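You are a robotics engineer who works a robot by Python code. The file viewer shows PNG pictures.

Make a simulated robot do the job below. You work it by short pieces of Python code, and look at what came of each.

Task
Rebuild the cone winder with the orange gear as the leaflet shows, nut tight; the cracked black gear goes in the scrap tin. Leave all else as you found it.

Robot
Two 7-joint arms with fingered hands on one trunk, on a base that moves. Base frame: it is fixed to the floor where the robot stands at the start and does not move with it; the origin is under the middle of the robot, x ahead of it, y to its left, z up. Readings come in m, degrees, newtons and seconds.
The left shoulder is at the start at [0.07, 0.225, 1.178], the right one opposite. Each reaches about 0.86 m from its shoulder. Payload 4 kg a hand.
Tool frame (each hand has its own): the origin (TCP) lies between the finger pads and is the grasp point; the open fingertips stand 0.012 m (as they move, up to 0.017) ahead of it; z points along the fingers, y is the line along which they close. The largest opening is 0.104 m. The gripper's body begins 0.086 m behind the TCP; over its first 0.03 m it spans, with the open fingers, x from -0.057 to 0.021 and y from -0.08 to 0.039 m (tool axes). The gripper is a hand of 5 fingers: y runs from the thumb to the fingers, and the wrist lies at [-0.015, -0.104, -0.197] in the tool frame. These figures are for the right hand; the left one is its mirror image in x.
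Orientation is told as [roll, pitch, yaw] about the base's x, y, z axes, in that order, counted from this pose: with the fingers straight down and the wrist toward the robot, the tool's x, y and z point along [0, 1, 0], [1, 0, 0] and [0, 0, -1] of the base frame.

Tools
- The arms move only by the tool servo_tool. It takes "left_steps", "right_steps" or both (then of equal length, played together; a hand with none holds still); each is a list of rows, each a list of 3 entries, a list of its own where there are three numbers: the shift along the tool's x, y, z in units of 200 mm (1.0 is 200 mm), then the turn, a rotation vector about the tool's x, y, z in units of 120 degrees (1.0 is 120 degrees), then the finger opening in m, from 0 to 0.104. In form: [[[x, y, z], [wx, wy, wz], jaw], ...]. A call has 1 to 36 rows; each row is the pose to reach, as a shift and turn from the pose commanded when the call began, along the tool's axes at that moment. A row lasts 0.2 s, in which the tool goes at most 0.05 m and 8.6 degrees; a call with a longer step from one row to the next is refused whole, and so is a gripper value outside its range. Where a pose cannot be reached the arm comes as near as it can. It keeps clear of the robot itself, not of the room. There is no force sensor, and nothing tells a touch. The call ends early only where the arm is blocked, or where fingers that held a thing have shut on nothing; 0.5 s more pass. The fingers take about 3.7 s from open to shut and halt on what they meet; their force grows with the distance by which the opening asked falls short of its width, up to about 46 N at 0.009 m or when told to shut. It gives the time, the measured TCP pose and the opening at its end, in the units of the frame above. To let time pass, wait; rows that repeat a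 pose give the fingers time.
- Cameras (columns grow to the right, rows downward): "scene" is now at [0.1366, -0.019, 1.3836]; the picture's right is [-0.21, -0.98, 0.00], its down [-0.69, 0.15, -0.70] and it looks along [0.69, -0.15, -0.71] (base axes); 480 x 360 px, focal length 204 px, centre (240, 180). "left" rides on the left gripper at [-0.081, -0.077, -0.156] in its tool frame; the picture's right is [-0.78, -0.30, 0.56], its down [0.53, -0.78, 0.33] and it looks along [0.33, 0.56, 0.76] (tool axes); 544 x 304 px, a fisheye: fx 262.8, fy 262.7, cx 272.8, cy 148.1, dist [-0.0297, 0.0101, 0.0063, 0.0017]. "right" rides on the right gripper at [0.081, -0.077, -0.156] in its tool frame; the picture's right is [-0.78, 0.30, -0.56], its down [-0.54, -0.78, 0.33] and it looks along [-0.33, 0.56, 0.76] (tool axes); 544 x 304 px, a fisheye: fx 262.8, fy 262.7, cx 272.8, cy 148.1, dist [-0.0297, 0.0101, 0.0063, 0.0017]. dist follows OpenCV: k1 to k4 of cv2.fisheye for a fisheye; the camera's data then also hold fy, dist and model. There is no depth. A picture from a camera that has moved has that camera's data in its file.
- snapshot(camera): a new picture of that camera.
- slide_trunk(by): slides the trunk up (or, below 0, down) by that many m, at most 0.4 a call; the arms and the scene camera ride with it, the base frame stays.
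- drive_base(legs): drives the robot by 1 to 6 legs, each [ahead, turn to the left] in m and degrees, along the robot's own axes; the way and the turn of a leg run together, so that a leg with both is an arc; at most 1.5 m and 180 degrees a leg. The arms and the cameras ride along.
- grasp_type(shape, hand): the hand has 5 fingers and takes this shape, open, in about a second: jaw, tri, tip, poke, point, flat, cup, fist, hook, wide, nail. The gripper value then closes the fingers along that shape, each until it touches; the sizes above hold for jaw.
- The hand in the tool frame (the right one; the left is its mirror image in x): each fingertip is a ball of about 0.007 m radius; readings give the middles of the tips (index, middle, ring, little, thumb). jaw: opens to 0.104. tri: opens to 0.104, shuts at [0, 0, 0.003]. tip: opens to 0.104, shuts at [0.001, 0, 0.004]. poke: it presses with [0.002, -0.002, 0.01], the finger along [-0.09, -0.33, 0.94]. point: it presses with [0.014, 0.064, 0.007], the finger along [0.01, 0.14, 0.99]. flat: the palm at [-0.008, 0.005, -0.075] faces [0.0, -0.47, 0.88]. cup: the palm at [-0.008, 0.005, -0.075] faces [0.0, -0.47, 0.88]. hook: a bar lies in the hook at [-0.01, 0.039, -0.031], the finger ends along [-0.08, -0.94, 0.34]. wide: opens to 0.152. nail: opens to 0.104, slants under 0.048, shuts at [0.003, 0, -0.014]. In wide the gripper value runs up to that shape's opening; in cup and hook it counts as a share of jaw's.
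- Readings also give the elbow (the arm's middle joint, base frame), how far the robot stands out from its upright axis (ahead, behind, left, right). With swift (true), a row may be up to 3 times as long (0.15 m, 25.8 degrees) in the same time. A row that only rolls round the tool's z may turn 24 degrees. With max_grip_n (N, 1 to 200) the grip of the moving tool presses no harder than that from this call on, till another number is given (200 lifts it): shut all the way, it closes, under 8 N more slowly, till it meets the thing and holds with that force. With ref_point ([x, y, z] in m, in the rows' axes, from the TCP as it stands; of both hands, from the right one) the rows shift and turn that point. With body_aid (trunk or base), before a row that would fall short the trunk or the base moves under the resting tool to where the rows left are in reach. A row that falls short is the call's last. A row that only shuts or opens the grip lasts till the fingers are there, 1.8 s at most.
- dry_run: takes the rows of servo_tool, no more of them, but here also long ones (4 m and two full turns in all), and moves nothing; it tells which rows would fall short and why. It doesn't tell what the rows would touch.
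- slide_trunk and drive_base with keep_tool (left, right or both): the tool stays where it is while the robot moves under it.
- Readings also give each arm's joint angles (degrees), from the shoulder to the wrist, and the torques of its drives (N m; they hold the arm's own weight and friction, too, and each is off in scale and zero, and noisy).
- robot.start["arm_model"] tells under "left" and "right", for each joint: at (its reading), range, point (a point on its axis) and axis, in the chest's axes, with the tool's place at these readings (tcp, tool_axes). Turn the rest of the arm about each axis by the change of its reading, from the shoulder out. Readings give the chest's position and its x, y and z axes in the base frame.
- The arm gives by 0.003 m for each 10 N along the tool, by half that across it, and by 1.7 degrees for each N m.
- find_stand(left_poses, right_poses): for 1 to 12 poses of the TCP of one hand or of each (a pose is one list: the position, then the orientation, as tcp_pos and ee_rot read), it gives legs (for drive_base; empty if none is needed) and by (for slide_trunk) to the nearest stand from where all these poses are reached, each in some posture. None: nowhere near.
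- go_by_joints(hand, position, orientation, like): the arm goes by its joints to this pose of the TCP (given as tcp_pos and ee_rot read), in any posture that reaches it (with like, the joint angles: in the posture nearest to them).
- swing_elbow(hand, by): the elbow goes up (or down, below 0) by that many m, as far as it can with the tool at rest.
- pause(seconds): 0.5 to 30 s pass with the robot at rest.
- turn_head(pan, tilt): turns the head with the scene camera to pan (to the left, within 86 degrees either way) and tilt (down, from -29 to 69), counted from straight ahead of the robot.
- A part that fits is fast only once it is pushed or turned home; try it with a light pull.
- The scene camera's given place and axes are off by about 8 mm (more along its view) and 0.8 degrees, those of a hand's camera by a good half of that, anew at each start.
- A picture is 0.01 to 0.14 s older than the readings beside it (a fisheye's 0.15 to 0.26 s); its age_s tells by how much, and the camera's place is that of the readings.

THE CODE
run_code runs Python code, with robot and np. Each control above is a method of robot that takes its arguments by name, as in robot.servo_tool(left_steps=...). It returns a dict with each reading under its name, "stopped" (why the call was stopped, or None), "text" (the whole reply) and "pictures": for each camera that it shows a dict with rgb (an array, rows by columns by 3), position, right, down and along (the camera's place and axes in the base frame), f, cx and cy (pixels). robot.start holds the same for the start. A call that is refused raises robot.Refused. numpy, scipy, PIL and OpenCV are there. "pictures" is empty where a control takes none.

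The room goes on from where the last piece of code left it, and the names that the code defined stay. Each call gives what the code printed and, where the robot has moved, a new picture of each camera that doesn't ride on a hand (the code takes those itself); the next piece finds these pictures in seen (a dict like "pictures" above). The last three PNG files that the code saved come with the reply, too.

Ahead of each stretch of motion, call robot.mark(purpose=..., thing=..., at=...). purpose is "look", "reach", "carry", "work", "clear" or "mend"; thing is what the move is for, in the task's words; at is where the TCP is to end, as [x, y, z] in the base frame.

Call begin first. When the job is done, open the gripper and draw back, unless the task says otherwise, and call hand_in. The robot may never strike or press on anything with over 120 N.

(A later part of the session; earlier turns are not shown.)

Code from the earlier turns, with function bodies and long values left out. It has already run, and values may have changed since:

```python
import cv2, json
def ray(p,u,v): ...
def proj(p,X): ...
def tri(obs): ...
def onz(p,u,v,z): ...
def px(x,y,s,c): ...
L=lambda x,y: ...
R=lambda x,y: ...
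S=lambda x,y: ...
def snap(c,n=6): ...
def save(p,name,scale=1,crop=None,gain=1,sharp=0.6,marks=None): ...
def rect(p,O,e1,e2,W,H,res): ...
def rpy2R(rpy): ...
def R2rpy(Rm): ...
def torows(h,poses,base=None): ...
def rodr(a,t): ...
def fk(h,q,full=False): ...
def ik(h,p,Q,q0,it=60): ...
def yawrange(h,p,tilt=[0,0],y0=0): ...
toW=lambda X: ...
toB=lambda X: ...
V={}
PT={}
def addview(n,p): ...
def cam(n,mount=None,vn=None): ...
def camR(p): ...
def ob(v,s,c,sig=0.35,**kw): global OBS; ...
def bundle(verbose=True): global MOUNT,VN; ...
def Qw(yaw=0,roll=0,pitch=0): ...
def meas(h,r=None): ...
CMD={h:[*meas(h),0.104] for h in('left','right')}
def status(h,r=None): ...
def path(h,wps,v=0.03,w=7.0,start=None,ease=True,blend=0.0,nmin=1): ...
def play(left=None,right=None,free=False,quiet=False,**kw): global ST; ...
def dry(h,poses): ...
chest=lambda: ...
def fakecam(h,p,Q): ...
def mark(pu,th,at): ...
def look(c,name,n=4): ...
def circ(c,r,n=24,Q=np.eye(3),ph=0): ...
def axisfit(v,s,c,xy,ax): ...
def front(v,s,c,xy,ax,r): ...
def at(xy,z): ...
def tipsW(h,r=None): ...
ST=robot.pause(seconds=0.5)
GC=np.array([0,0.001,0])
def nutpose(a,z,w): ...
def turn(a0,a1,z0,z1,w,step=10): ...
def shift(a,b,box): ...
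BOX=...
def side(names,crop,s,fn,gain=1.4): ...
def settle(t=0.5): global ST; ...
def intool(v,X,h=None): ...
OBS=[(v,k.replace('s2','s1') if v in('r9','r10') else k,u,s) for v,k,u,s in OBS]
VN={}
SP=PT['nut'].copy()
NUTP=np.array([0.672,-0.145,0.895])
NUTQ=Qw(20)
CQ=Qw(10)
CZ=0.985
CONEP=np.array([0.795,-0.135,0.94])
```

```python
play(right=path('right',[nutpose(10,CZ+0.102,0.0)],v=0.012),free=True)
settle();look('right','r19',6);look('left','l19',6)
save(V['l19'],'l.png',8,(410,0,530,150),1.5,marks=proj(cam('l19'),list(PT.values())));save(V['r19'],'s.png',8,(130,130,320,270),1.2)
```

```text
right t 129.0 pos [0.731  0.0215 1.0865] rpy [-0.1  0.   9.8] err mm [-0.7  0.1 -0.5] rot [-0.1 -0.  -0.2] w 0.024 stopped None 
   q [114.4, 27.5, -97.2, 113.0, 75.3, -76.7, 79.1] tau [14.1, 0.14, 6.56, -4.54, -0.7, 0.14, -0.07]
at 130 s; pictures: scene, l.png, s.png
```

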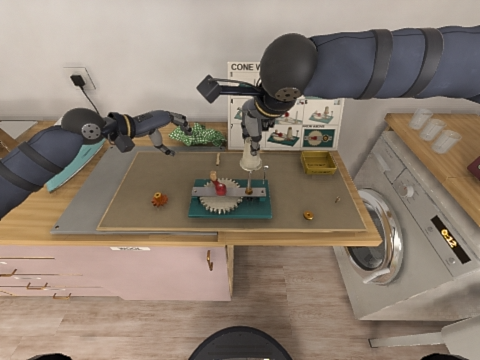

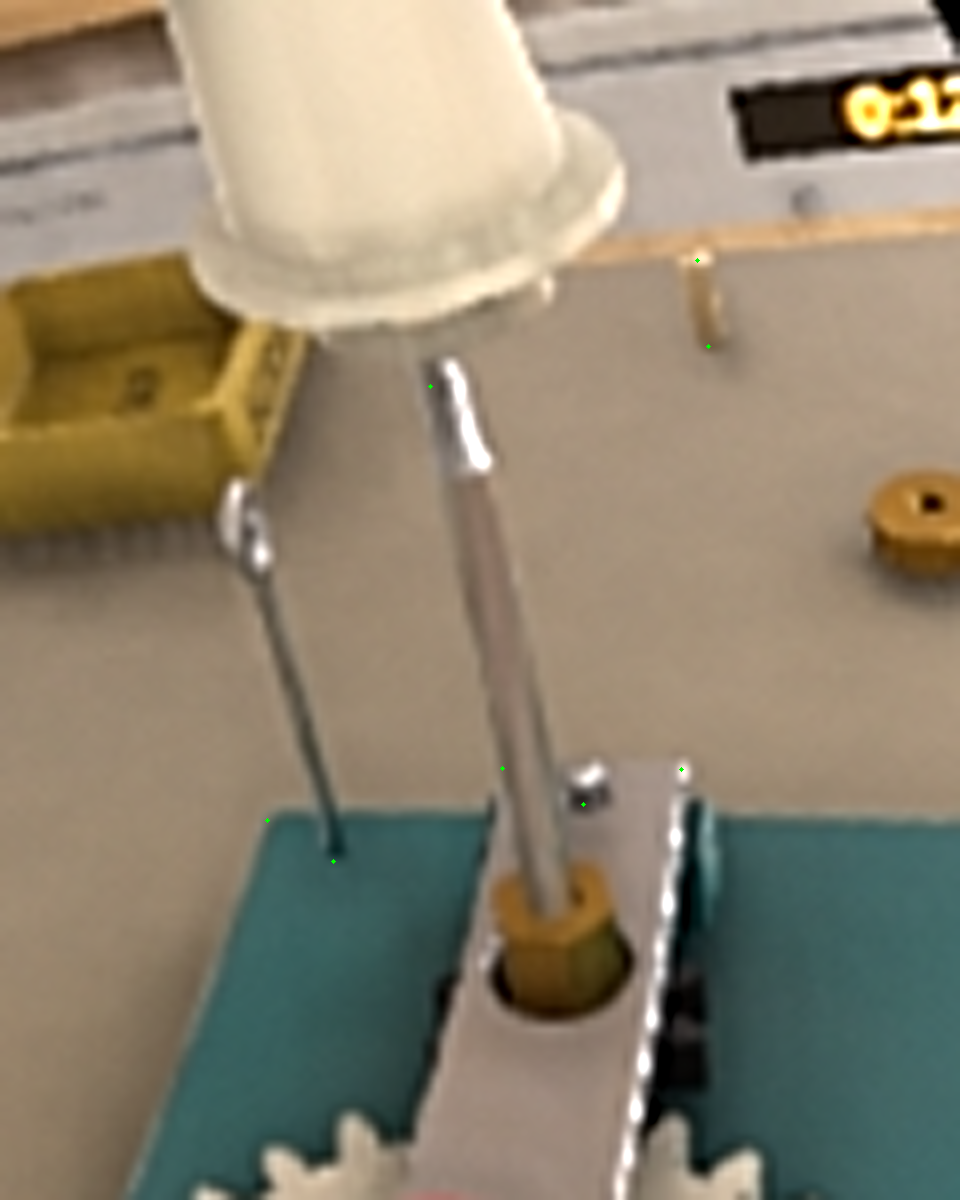

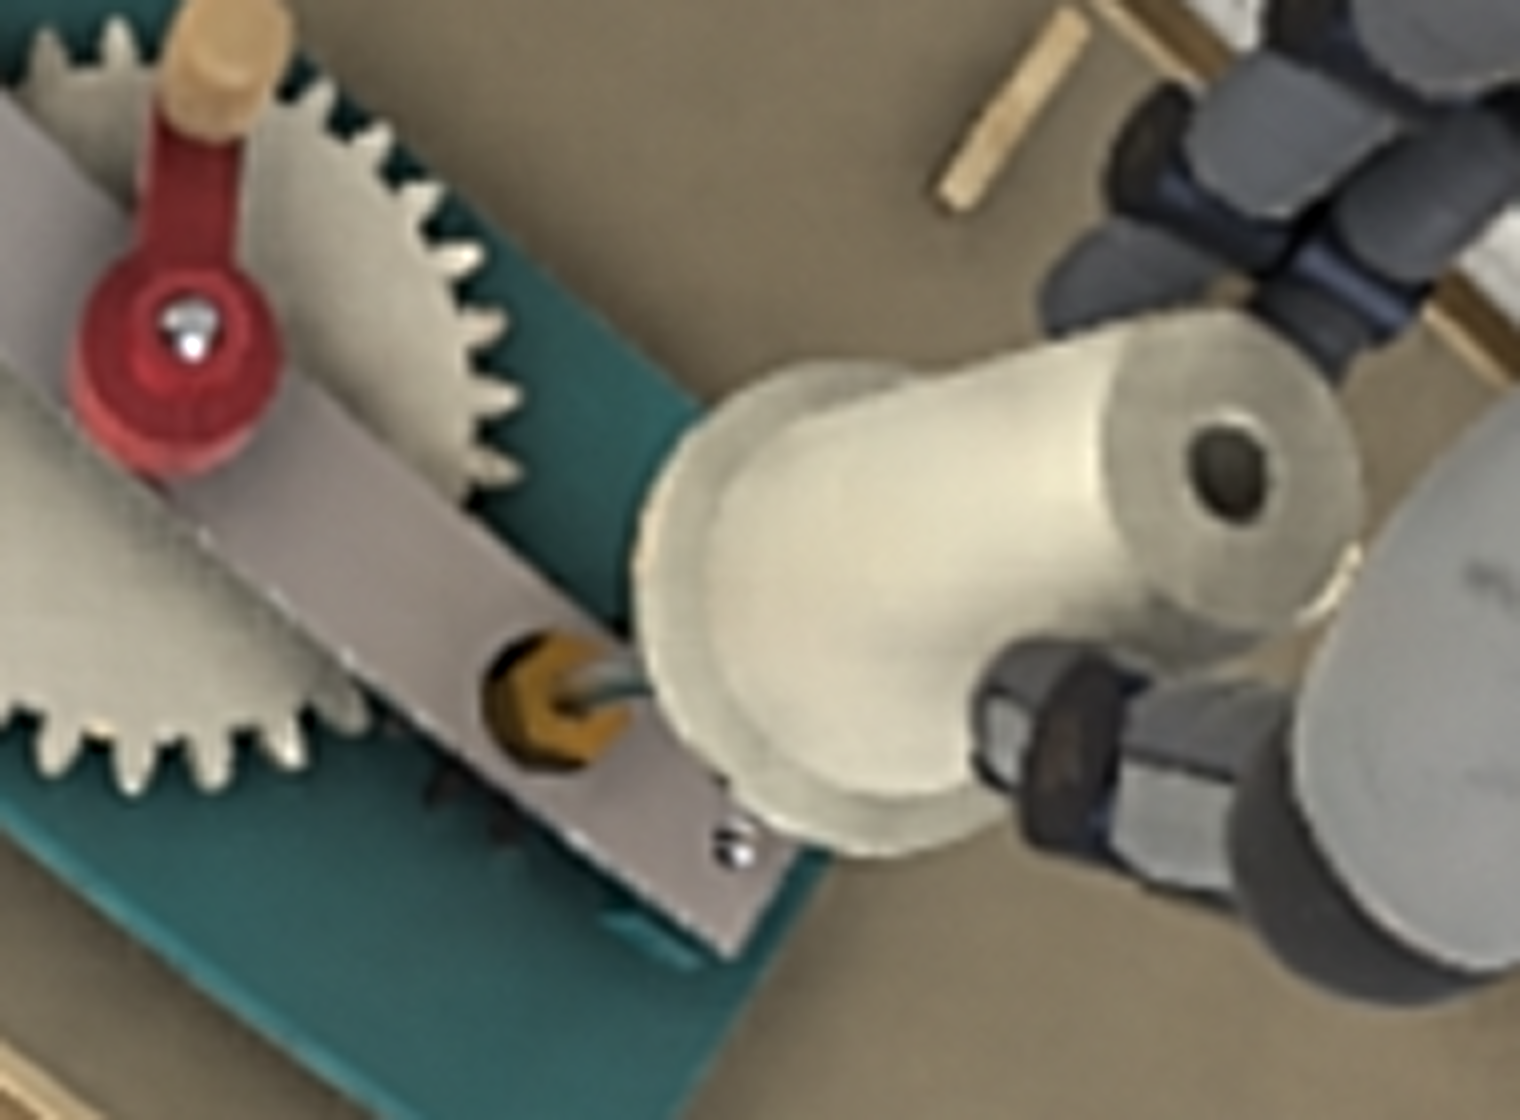

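```python
def top(v,c,half=0.03,res=0.00008,gain=1.3,marks=None):
    a=rect(cam(v),np.array(c)+[half,half,0],np.array([0,-1.,0]),np.array([-1.,0,0]),2*half-1e-9,2*half-1e-9,res)*gain
    a=np.ascontiguousarray(np.clip(a,0,255).astype(np.uint8))
    for X in ([] if marks is None else marks): cv2.circle(a,(int(round((c[1]+half-X[1])/res)),int(round((c[0]+half-X[0])/res))),2,(0,255,0),-1)
    return a
def anchor(v,ref='l2'):
    """same arm pose as ref: take ref's camera and shift it by the measured image shift"""
    sh=np.median([s for s in[shift(ref,v,BOX[k]) for k in('pinL','cornerFR','stick')] if s is not None],0)
    c=dict(cam(ref));c['rgb']=V[v]['rgb'];c['cx']+=sh[0];c['cy']+=sh[1];return c,sh
print(anchor('l19')[1],V['l19']['position'],V['l2']['position'],VN['l2'])
ob('l19',8,(410,0),pFR=(686,762),bBR=(273,813),eyeb=(340,853),peg=(703,253),pegb=(713,340),hub=(553,907),tip=(437,364))
ob('l19',1,(0,0),**{k:tuple(u+anchor('l19')[1]) for v,k,u,s in OBS if v=='l2' and k in('pFL','pBL','hL','bFR','s1n','ax','bBL')})
ob('r19',8,(130,130),ax=(189,328),pFR=(730,958),hR=(735,843),s2n=(955,200),hub=(576,695))
ob('r16',5,(30,70),ax=(660,441),pFL=(321,268),pBL=(422,178),hL=(398,248),bBL=(551,85),pFR=(1047,903),s1n=(887,98),tip=(1137,651),og=(99,-1))
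ob('r17',4,(30,70),ax=(576,276),pFL=(256,123),pBL=(349,44),hL=(325,104),pFR=(929,716),tip=(1069,461))
bundle()
print('boss',axisfit('l19',8,(410,0),(553,292),SP),front('l19',8,(410,0),(440,350),SP,.016),'flange',front('l19',8,(410,0),(420,322),SP,.0283))
print('spindle',[axisfit('l19',8,(410,0),xy,SP) for xy in[(463,600),(514,590),(425,400),(467,390),(465,475)]])
c=PT['hub'];save(np.concatenate([top(v,c,0.02,0.00006,1.6,circ(c,0.0098,6)) for v in('l19','r19')],1),'s.png',sharp=0)
```

```text
[0.07 0.1 ] [ 0.7246 -0.0012  1.1304] [0.7261 0.0003 1.1305] [ 0.0002 -0.     -0.0003 -0.0011  0.0001 -0.0003]
scene [-0.0032  0.0012 -0.0039 -0.0013  0.0005 -0.0039] +- [0.0028 0.0031 0.0022 0.0049 0.0043 0.0029]
left [-0.0007  0.0026 -0.006   0.0024  0.0012  0.0002] +- [0.0011 0.001  0.001  0.0019 0.0016 0.0015]
right [-0.0017  0.0034 -0.0028  0.0085  0.0101  0.0029] +- [0.0009 0.0007 0.0012 0.0016 0.0017 0.0014]
ax [0.7329 0.1026 0.9455] +- [0.0003 0.0003 0.0014] {}
bBL [0.8021 0.1908 0.8962] +- [0.0005 0.0005 0.0014] {}
bBR [ 0.8012 -0.0417  0.896 ] +- [0.0004 0.0004 0.0014] {}
bFL [0.6643 0.1916 0.8961] +- [0.0005 0.0007 0.0014] {'l0': [-0.9, 1.2], 'r0': [-0.2, -1.4], 's0': [-0.7, 0.5], 'l2': [0.7, -1.8]}
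bFR [ 0.6633 -0.0413  0.8961] +- [0.0004 0.0004 0.0014] {'l0': [0.5, 0.6], 'r1': [-0.3, 0.6]}
eyeb [ 0.7842 -0.0273  0.8982] +- [0.0004 0.0004 0.0014] {}
hL [0.7334 0.1774 0.9186] +- [0.0004 0.0004 0.0014] {}
hR [ 0.7325 -0.0173  0.9181] +- [0.0003 0.0003 0.0014] {'r2': [0.7, 0.3]}
hub [0.733  0.0208 0.9275] +- [0.0005 0.0007 0.0016] {}
knob [0.733  0.1429 0.9612] +- [0.0004 0.0004 0.0014] {'r2': [-0.5, 0.6]}
nut [0.7325 0.0215 1.0112] +- [0.0003 0.0003 0.0014] {}
og [0.7233 0.2871 0.9105] +- [0.001  0.0012 0.0021] {'l0': [0.8, 0.3], 'r16': [-0.0, -0.8]}
pBL [0.7497 0.187  0.917 ] +- [0.0004 0.0005 0.0014] {'l0': [0.1, -0.7]}
pBR [ 0.7483 -0.0276  0.9173] +- [0.0003 0.0003 0.0014] {}
pFL [0.7175 0.1871 0.9171] +- [0.0004 0.0005 0.0014] {'r17': [-0.9, -0.1]}
pFR [ 0.7163 -0.0274  0.917 ] +- [0.0003 0.0003 0.0014] {'r10': [-0.8, -0.3]}
peg [ 0.7193 -0.2417  0.9058] +- [0.0007 0.001  0.0016] {}
pegb [ 0.7214 -0.2424  0.883 ] +- [0.0007 0.001  0.0016] {}
s1f [0.9385 0.1262 0.89  ] +- [0.0008 0.0006 0.0015] {'r2': [0.6, -0.4]}
s1n [0.8776 0.1264 0.8911] +- [0.0006 0.0005 0.0015] {'l1': [-0.6, -0.6]}
s2f [0.9371 0.0065 0.8912] +- [0.0008 0.0006 0.0016] {'r2': [0.7, -0.3]}
s2n [0.8774 0.0066 0.8906] +- [0.0006 0.0005 0.0016] {'r3': [0.6, -0.7]}
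tip [0.732  0.0209 1.0126] +- [0.0005 0.0005 0.0015] {}
rms 0.7046195087024221
boss (-0.0178, 1.0191) 1.022 flange 1.0314
spindle [(0.0042, 0.9798), (-0.0031, 0.9798), (0.0023, 1.0084), (-0.0035, 1.0085), (-0.0002, 0.9973)]
at 130 s; pictures: s.png
```

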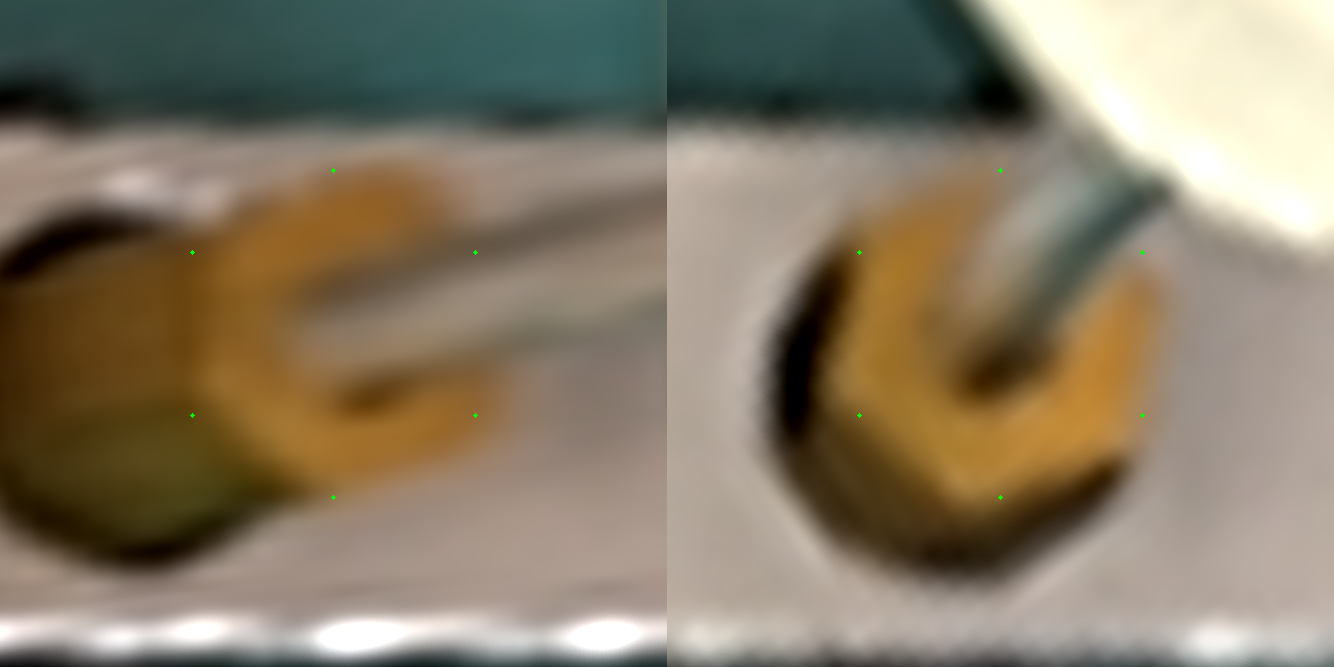

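```python
CONEP=np.array([0.795,-0.135,0.9475]);CONEPH=-20.5
mark('carry','cone',CONEP)
play(right=path('right',[(at(SP,1.095)+[0.005,-0.02,0],CQ,None),(at(CONEP,1.075)+[-0.01,0.015,0],CQ,None),(at(CONEP,0.965),CQ,None),(CONEP,CQ,None)],v=[.02,.03,.025,.005],blend=1.5))
settle();status('right');print(ST['right_fingertips'])
look('right','r20',3);look('left','l20',4)
save(V['l20'],'l.png',8,(380,10,530,150),1.5);save(V['r20'],'r.png',2.5);side(['r19','r20'],(200,150,320,250),6,'s.png')
```

```text
right t 132.8 pos [ 0.795  -0.134   0.9468] rpy [-0.1  0.1  9.8] err mm [ 0.   1.  -0.7] rot [-0.1  0.1 -0.2] w 0.0232 stopped None 
   q [98.5, 49.7, -106.7, 110.7, 58.5, -57.7, 63.2] tau [14.06, -1.03, 7.48, -2.11, -0.65, 0.45, 0.05]
right t 133.3 pos [ 0.795  -0.1339  0.9471] rpy [-0.1  0.1  9.8] err mm [-0.   1.1 -0.4] rot [-0.1  0.1 -0.2] w 0.0232 stopped None 
   q [98.6, 49.6, -106.7, 110.7, 58.4, -57.7, 63.2] tau [14.82, -0.49, 7.48, -1.79, -0.66, 0.42, 0.04]
[[0.0085, 0.0186, 0.0041], [-0.0087, 0.0173, 0.0044], [-0.0245, -0.0044, -0.0649], [-0.0368, -0.0057, -0.071], [-0.0004, -0.0197, 0.0037]]
at 133 s; pictures: scene, l.png, r.png, s.png
```

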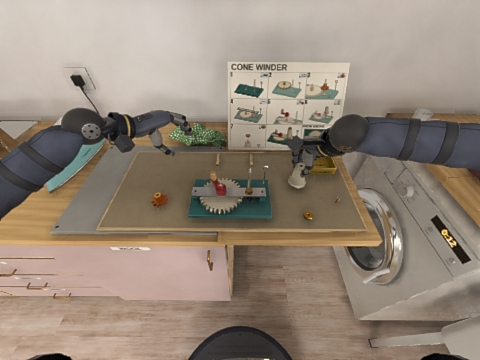

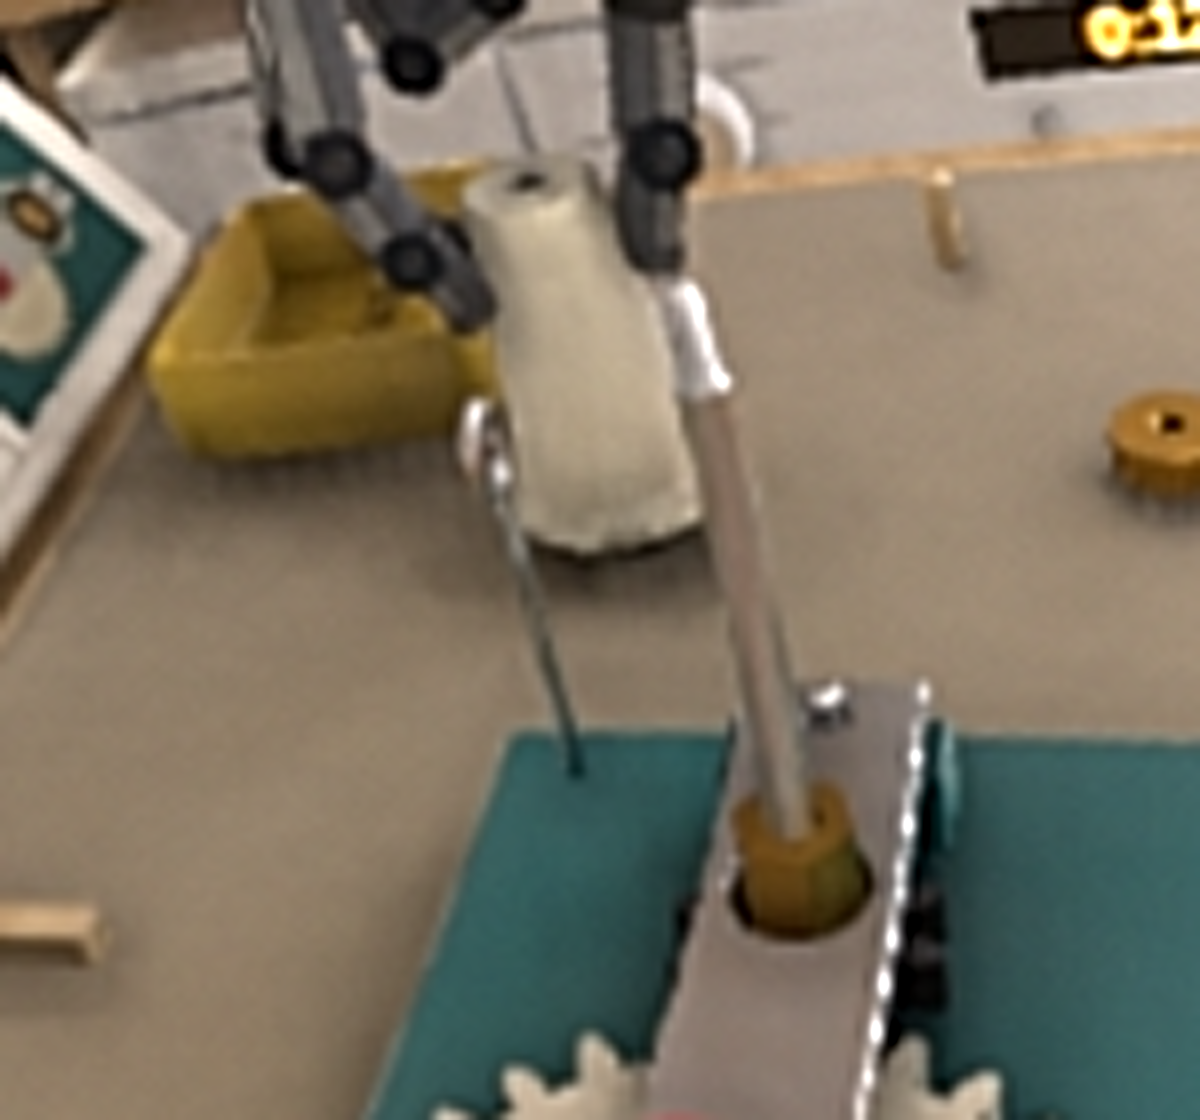

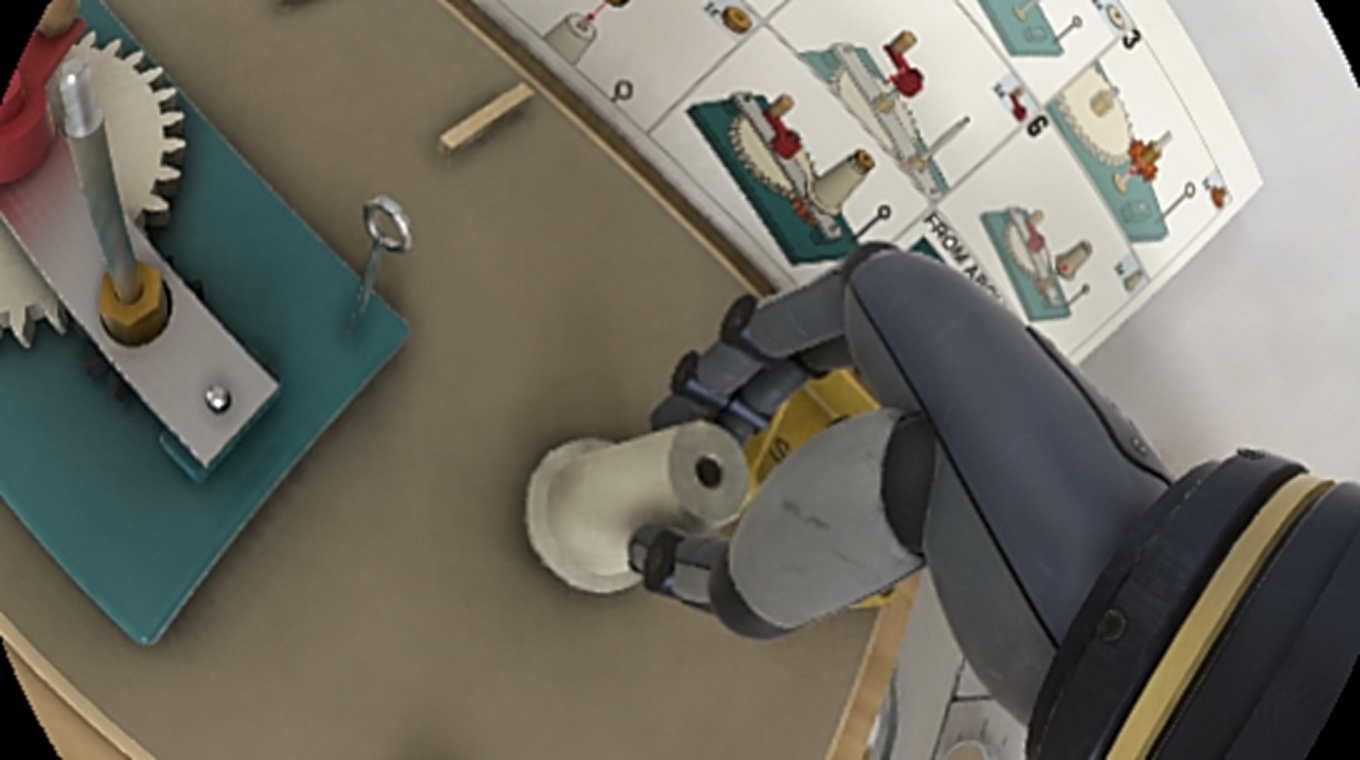

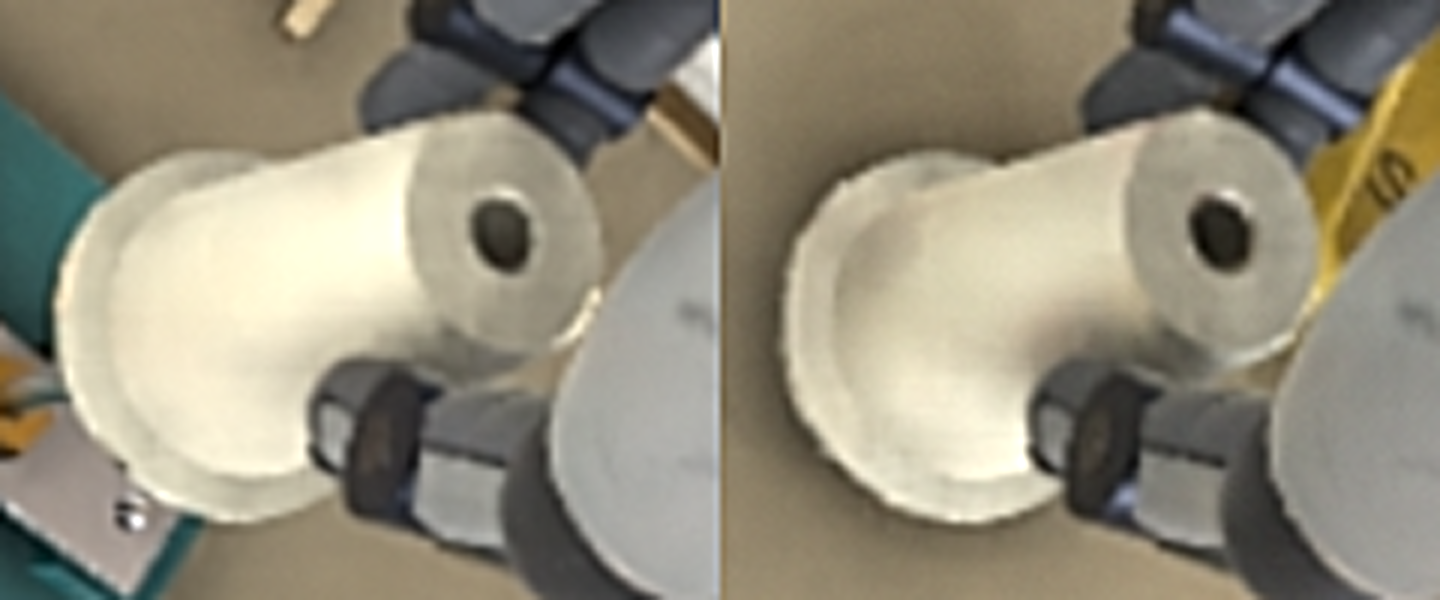

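```python
CONEP[2]=0.945
play(right=[(CONEP,CQ,0.0)])
look('right','r21',2);side(['r20','r21'],(200,150,320,250),6,'s.png')
save(V['r20'],'r.png',6,(0,10,220,270),1.2,marks=proj(cam('r20'),list(PT.values())))
```

```text
right t 133.8 pos [ 0.7947 -0.1357  0.9472] rpy [-0.1 -0.1  9.8] err mm [-0.3 -0.7  2.2] rot [-0.1 -0.1 -0.2] w 0.0232 stopped None 
   q [98.4, 49.7, -106.7, 110.9, 58.0, -57.7, 63.4] tau [12.42, -0.7, 6.67, -1.61, -0.36, 0.39, -0.02]
at 134 s; pictures: scene, s.png, r.png
```

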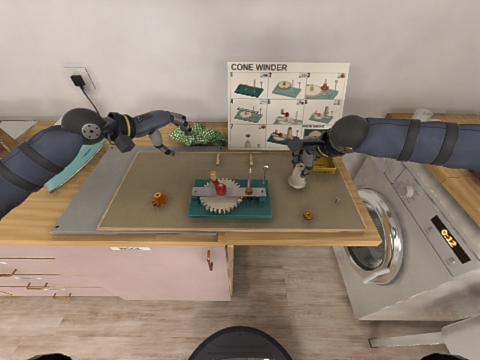

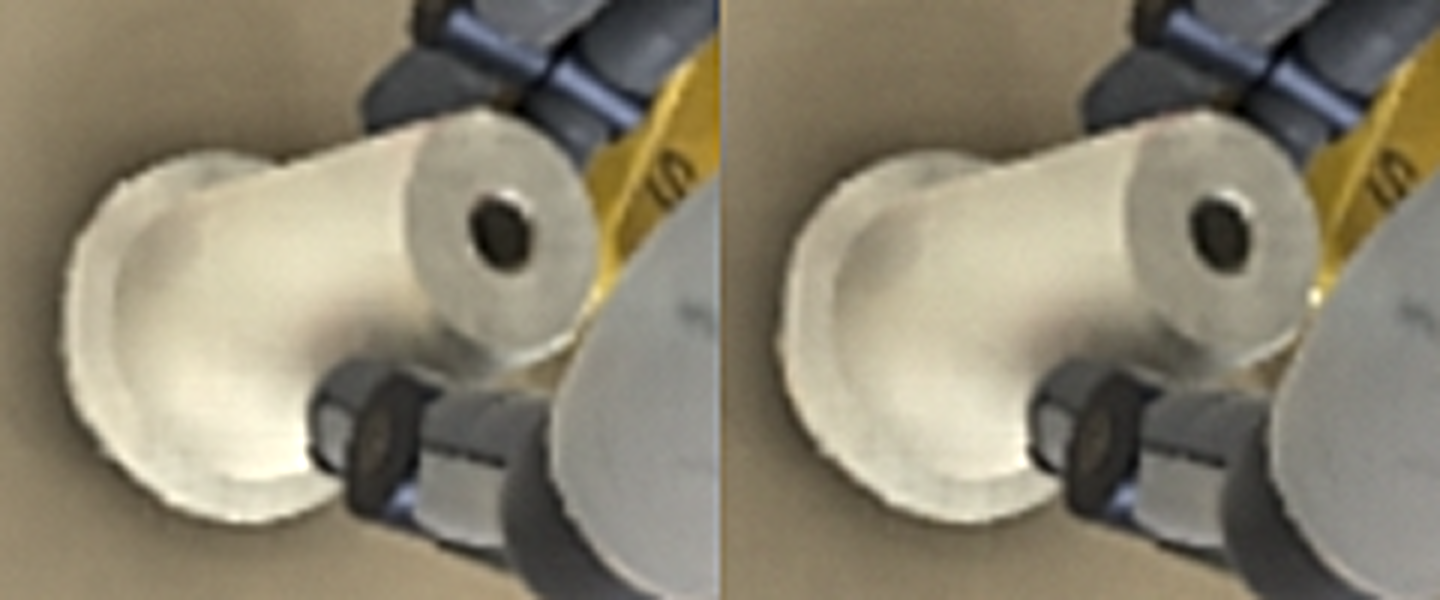

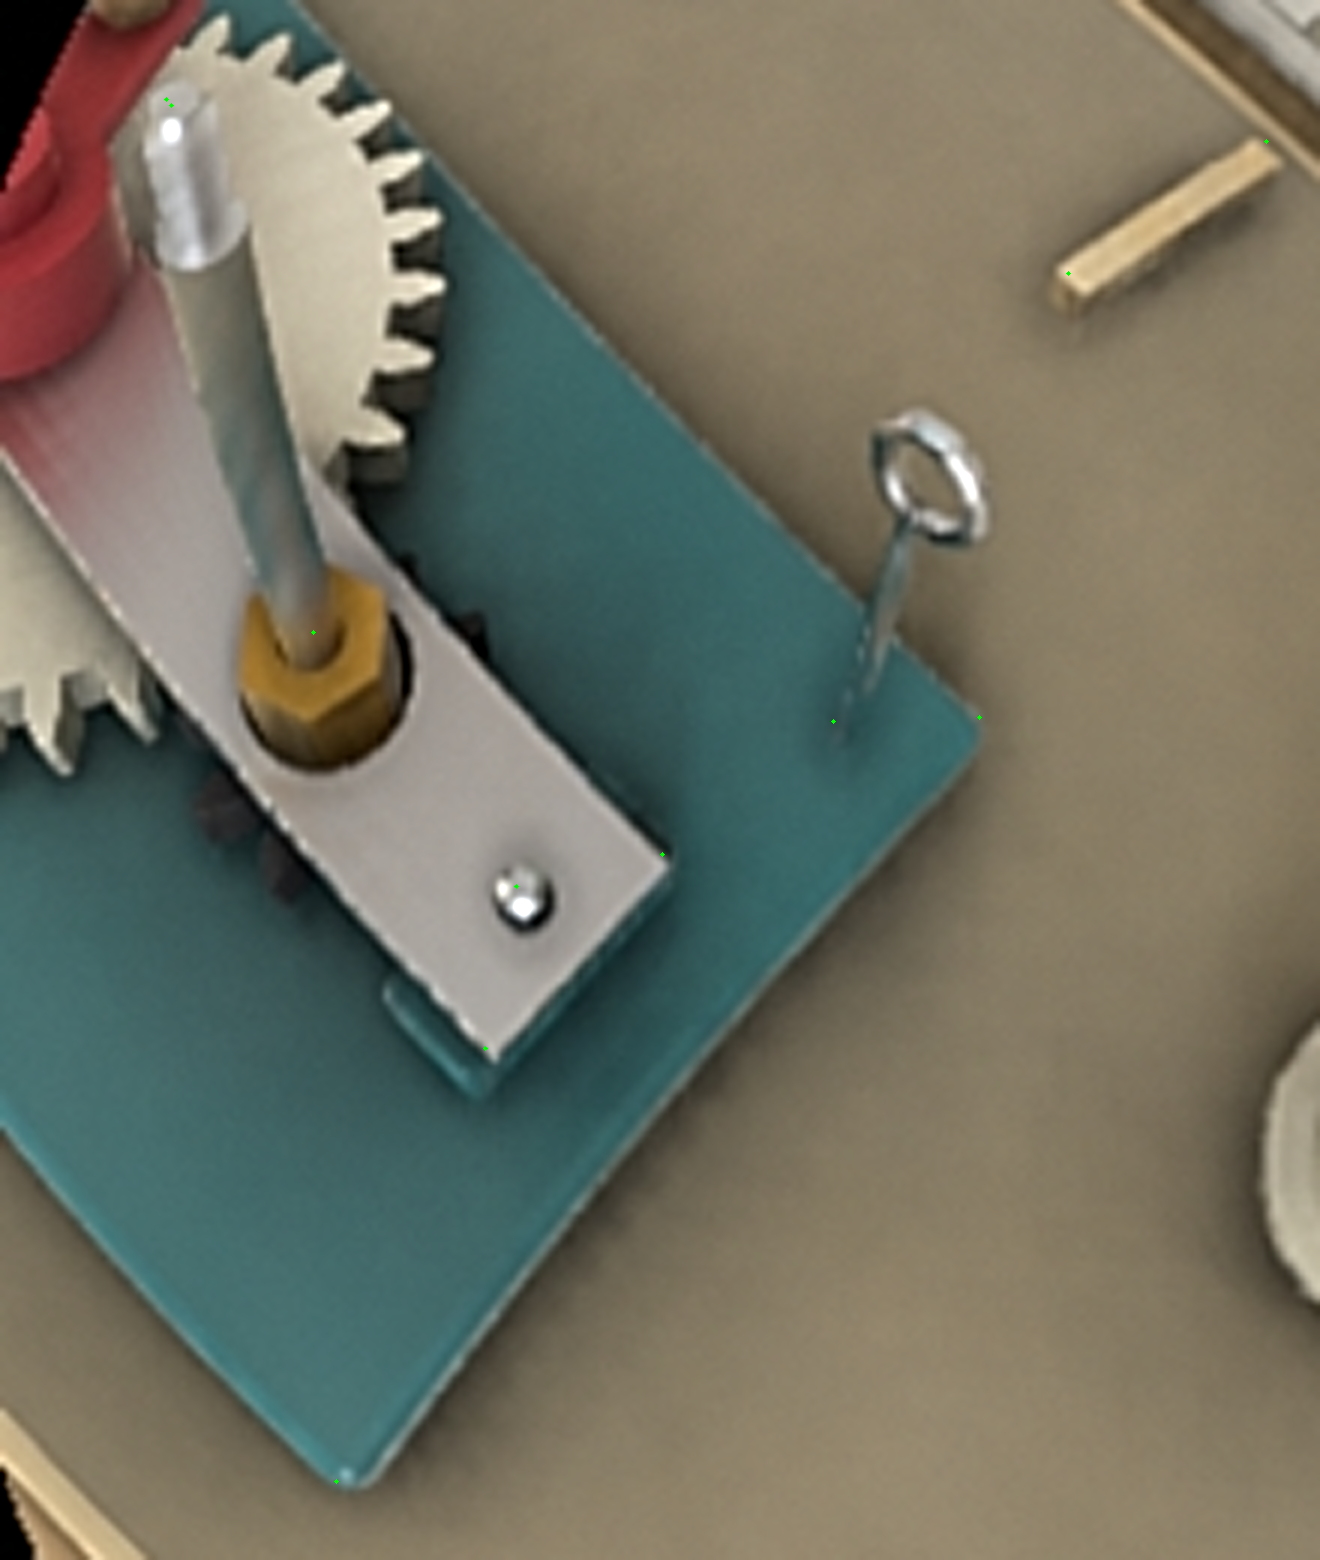

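```python
ob('r20',6,(0,10),pFR=(494,1060),pBR=(671,864),hR=(522,896),hub=(314,638),tip=(178,101),s2n=(1070,285),s2f=(1270,149),bBR=(985,725))
bundle()
SP=np.mean([PT['nut'],PT['hub'],PT['tip']],0);AX=PT['ax'].copy()
def ncc(a,b): a=a-a.mean();b=b-b.mean();return float((a*b).sum()/np.sqrt((a*a).sum()*(b*b).sum()))
for zz in np.arange(0.904,0.9155,0.001):
    c=at(AX,zz)+[0.045,-0.035,0]
    print(round(zz,3),[round(ncc(top(a,c,0.016,0.0004,1)[...,0].astype(float),top(b,c,0.016,0.0004,1)[...,0].astype(float)),3) for a,b in(('r20','r19'),('r20','l19'),('l19','r19'))])
print([np.hypot(*(onz(cam('r20'),*px(444,286,6,(0,10)),zz)-AX)[:2]) for zz in(0.905,0.908,0.911)],[np.hypot(*(onz(cam('r16'),*px(613,790,5,(30,70)),zz)-AX)[:2]) for zz in(0.905,0.908,0.911)])
save(V['r15'],'r.png',12,(160,0,290,60),1.6)
c=at(AX,0.917)+[0,-0.025,0];save(top('r16',c,0.12,0.0002,1.1),'s.png',sharp=0)
save(V['r6'],'l.png',8,(130,60,290,270),1.3)
```

```text
scene [-0.0033  0.0011 -0.0043 -0.0016  0.0007 -0.0037] +- [0.0028 0.0031 0.0021 0.0049 0.0043 0.0029]
left [-0.0012  0.0025 -0.0059  0.0022  0.0023  0.0003] +- [0.0011 0.001  0.001  0.0019 0.0016 0.0015]
right [-0.0023  0.0032 -0.0031  0.008   0.012   0.0026] +- [0.0009 0.0007 0.0012 0.0015 0.0016 0.0014]
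ax [0.733  0.1027 0.9455] +- [0.0003 0.0003 0.0014] {'l0': [-0.0, -0.6]}
bBL [0.8022 0.1908 0.8961] +- [0.0005 0.0005 0.0014] {}
bBR [ 0.8012 -0.0419  0.8959] +- [0.0004 0.0004 0.0014] {}
bFL [0.6643 0.1917 0.896 ] +- [0.0005 0.0006 0.0014] {'l0': [-0.9, 1.1], 'r0': [-0.2, -1.6], 's0': [-0.7, 0.5], 'l2': [0.7, -1.9]}
bFR [ 0.6632 -0.0415  0.896 ] +- [0.0004 0.0004 0.0014] {'l0': [0.5, 0.6], 'r1': [-0.4, 0.6]}
eyeb [ 0.7842 -0.0276  0.898 ] +- [0.0004 0.0004 0.0014] {}
hL [0.7335 0.1775 0.9185] +- [0.0004 0.0004 0.0014] {}
hR [ 0.7324 -0.0175  0.918 ] +- [0.0003 0.0003 0.0014] {'r2': [0.7, 0.4]}
hub [0.7327 0.0211 0.9279] +- [0.0003 0.0004 0.0014] {}
knob [0.7331 0.143  0.9612] +- [0.0004 0.0004 0.0014] {}
nut [0.7326 0.0215 1.0112] +- [0.0003 0.0003 0.0014] {}
og [0.7235 0.2873 0.9102] +- [0.001  0.0012 0.0021] {'l0': [0.8, 0.3], 'r16': [-0.0, -0.9]}
pBL [0.7499 0.187  0.9169] +- [0.0004 0.0005 0.0014] {'l0': [0.1, -0.7]}
pBR [ 0.7483 -0.0278  0.9171] +- [0.0003 0.0003 0.0014] {}
pFL [0.7176 0.1872 0.9169] +- [0.0004 0.0005 0.0014] {'r17': [-0.9, -0.1]}
pFR [ 0.7163 -0.0276  0.9168] +- [0.0003 0.0003 0.0014] {'r10': [-0.8, -0.2]}
peg [ 0.7191 -0.2418  0.9058] +- [0.0007 0.001  0.0016] {}
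pegb [ 0.7212 -0.2425  0.883 ] +- [0.0007 0.001  0.0016] {}
s1f [0.9386 0.1262 0.8899] +- [0.0008 0.0006 0.0015] {}
s1n [0.8777 0.1264 0.8911] +- [0.0006 0.0005 0.0015] {'l1': [-0.6, -0.6], 'r16': [-0.6, 0.2]}
s2f [0.9374 0.0061 0.8906] +- [0.0007 0.0005 0.0015] {'r2': [0.7, -0.2]}
s2n [0.8776 0.0063 0.8897] +- [0.0006 0.0005 0.0015] {}
tip [0.7322 0.0211 1.0129] +- [0.0003 0.0004 0.0014] {'r16': [0.6, -0.5]}
rms 0.7161426001353774
0.904 [0.711, 0.412, 0.561]
0.905 [0.8, 0.486, 0.628]
0.906 [0.883, 0.579, 0.696]
0.907 [0.942, 0.685, 0.758]
0.908 [0.964, 0.773, 0.801]
0.909 [0.941, 0.761, 0.814]
0.91 [0.878, 0.631, 0.791]
0.911 [0.791, 0.477, 0.735]
0.912 [0.694, 0.384, 0.657]
0.913 [0.598, 0.377, 0.572]
0.914 [0.519, 0.418, 0.492]
0.915 [0.465, 0.464, 0.426]
[np.float64(0.06341982951934924), np.float64(0.0636106100634762), np.float64(0.06389182872746652)] [np.float64(0.06507551522284692), np.float64(0.06530249797563561), np.float64(0.06553266884729769)]
at 134 s; pictures: r.png, s.png, l.png
```

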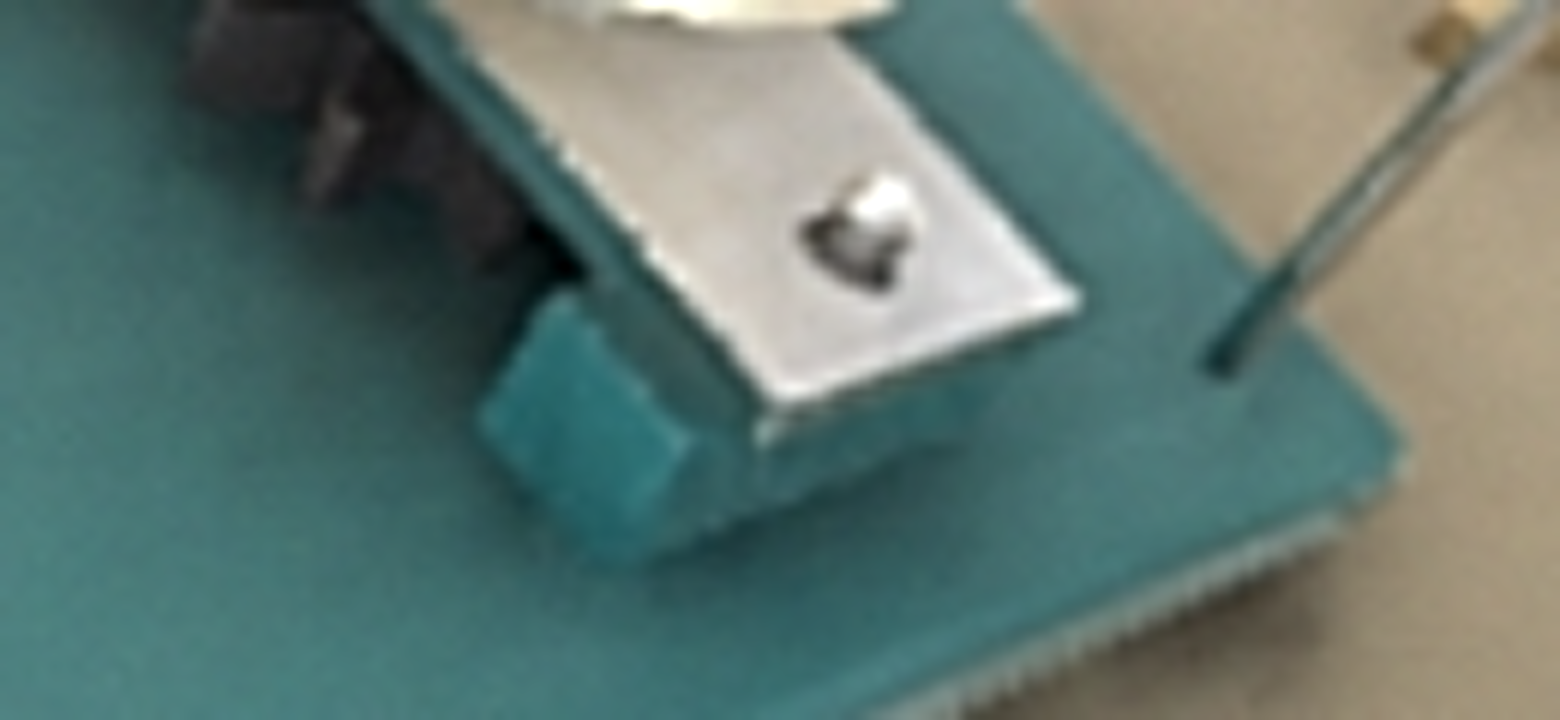

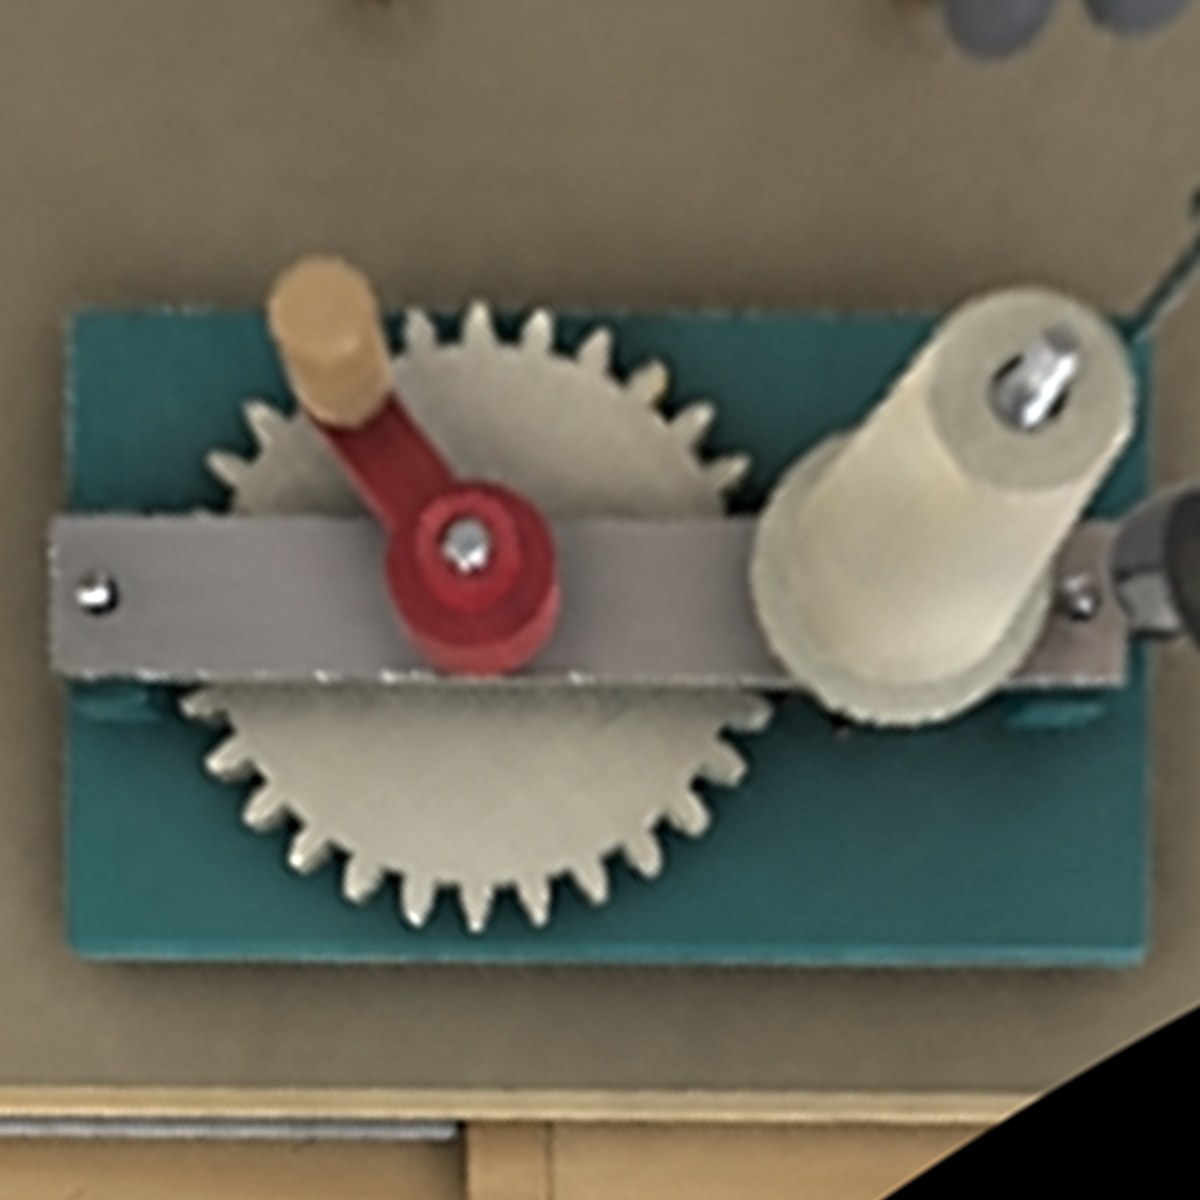

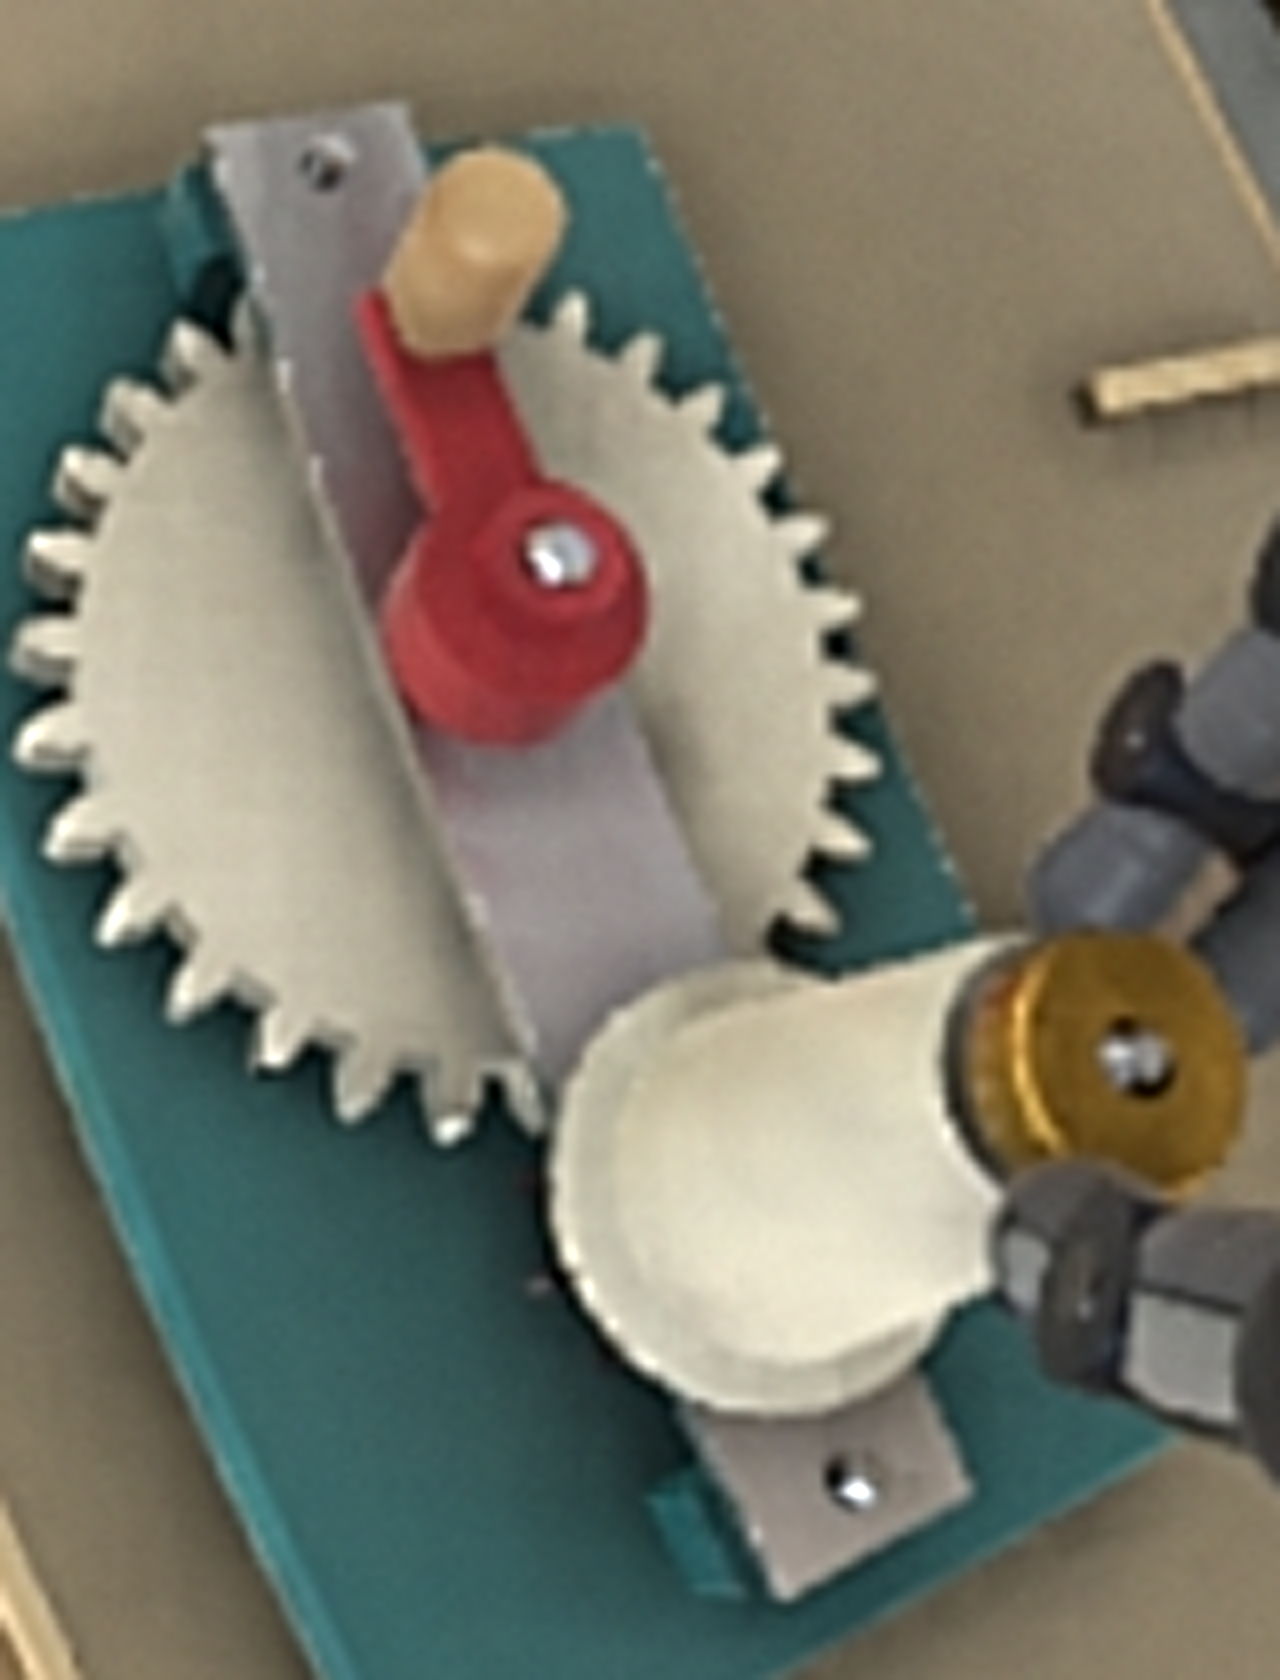

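```python
k=onz(cam('r18'),*px(587,121,4,(30,70)),PT['knob'][2])-AX;print('crank azimuth',np.degrees(np.arctan2(k[1],k[0])),np.hypot(*k[:2]))
mark('clear','cone',at(CONEP,0.99))
play(right=[(at(CONEP,0.9465),CQ,0.0),(at(CONEP,0.9465),CQ,0.05)])
KY=-48
def axpose(c,a,z,w,gc=None): Q=Qw(a);return (at(c,z)-Q@(GC if gc is None else gc),Q,w)
mark('reach','crank',at(AX,0.934))
LW2=(np.array([0.83,0.32,1.01]),Qw(-42,-5,-29))
play(left=path('left',[(*LW2,None)],v=0.015),right=path('right',[(at(CONEP,0.995),CQ,0.05),(np.array([0.775,-0.07,1.048]),Qw(-8),0.05),(at(AX,1.048)+[0,-0.01,0],Qw(KY),0.05),axpose(AX,KY,1.02,0.05),axpose(AX,KY,0.975,0.05)],v=[.02,.03,.03,.02,.015],blend=1.2),free=True)
settle();look('right','r22',4);look('left','l22',6)
save(V['r22'],'r.png',4,(40,50,380,304),1.1,marks=proj(cam('r22'),list(PT.values())));save(V['l22'],'l.png',5,(300,0,544,304),1.4,marks=proj(cam('l22'),list(PT.values())))
```

```text
crank azimuth 35.7792659843193 0.040158395260789695
right t 135.6 pos [ 0.7949 -0.1355  0.9468] rpy [0.  0.1 9.8] err mm [-0.1 -0.5  0.3] rot [-0.   0.1 -0.2] w 0.0499 stopped None 
   q [98.4, 49.7, -106.6, 110.8, 58.2, -57.7, 63.3] tau [14.28, -0.85, 7.31, -1.91, -0.59, 0.32, -0.02]
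left t 139.4 pos [0.831  0.3202 1.009 ] rpy [ -5.2 -29.  -42. ] err mm [ 1.   0.2 -1. ] rot [-0.1  0.1 -0.1] w 0.0582 stopped None 
   q [45.1, 63.9, -38.6, 94.7, 108.4, -42.5, -34.2] tau [11.89, 6.46, 8.21, 3.6, 0.53, 1.21, 0.07]
right t 139.4 pos [0.7315 0.1043 0.9749] rpy [  0.1   0.  -48. ] err mm [-0.8  0.9 -0.1] rot [ 0.1 -0.1  0. ] w 0.0499 stopped None 
   q [97.6, -4.8, -99.3, 85.2, 72.8, -107.8, 134.7] tau [15.38, 1.69, 5.89, -2.06, -0.56, -0.44, 0.06]
at 140 s; pictures: scene, r.png, l.png
```

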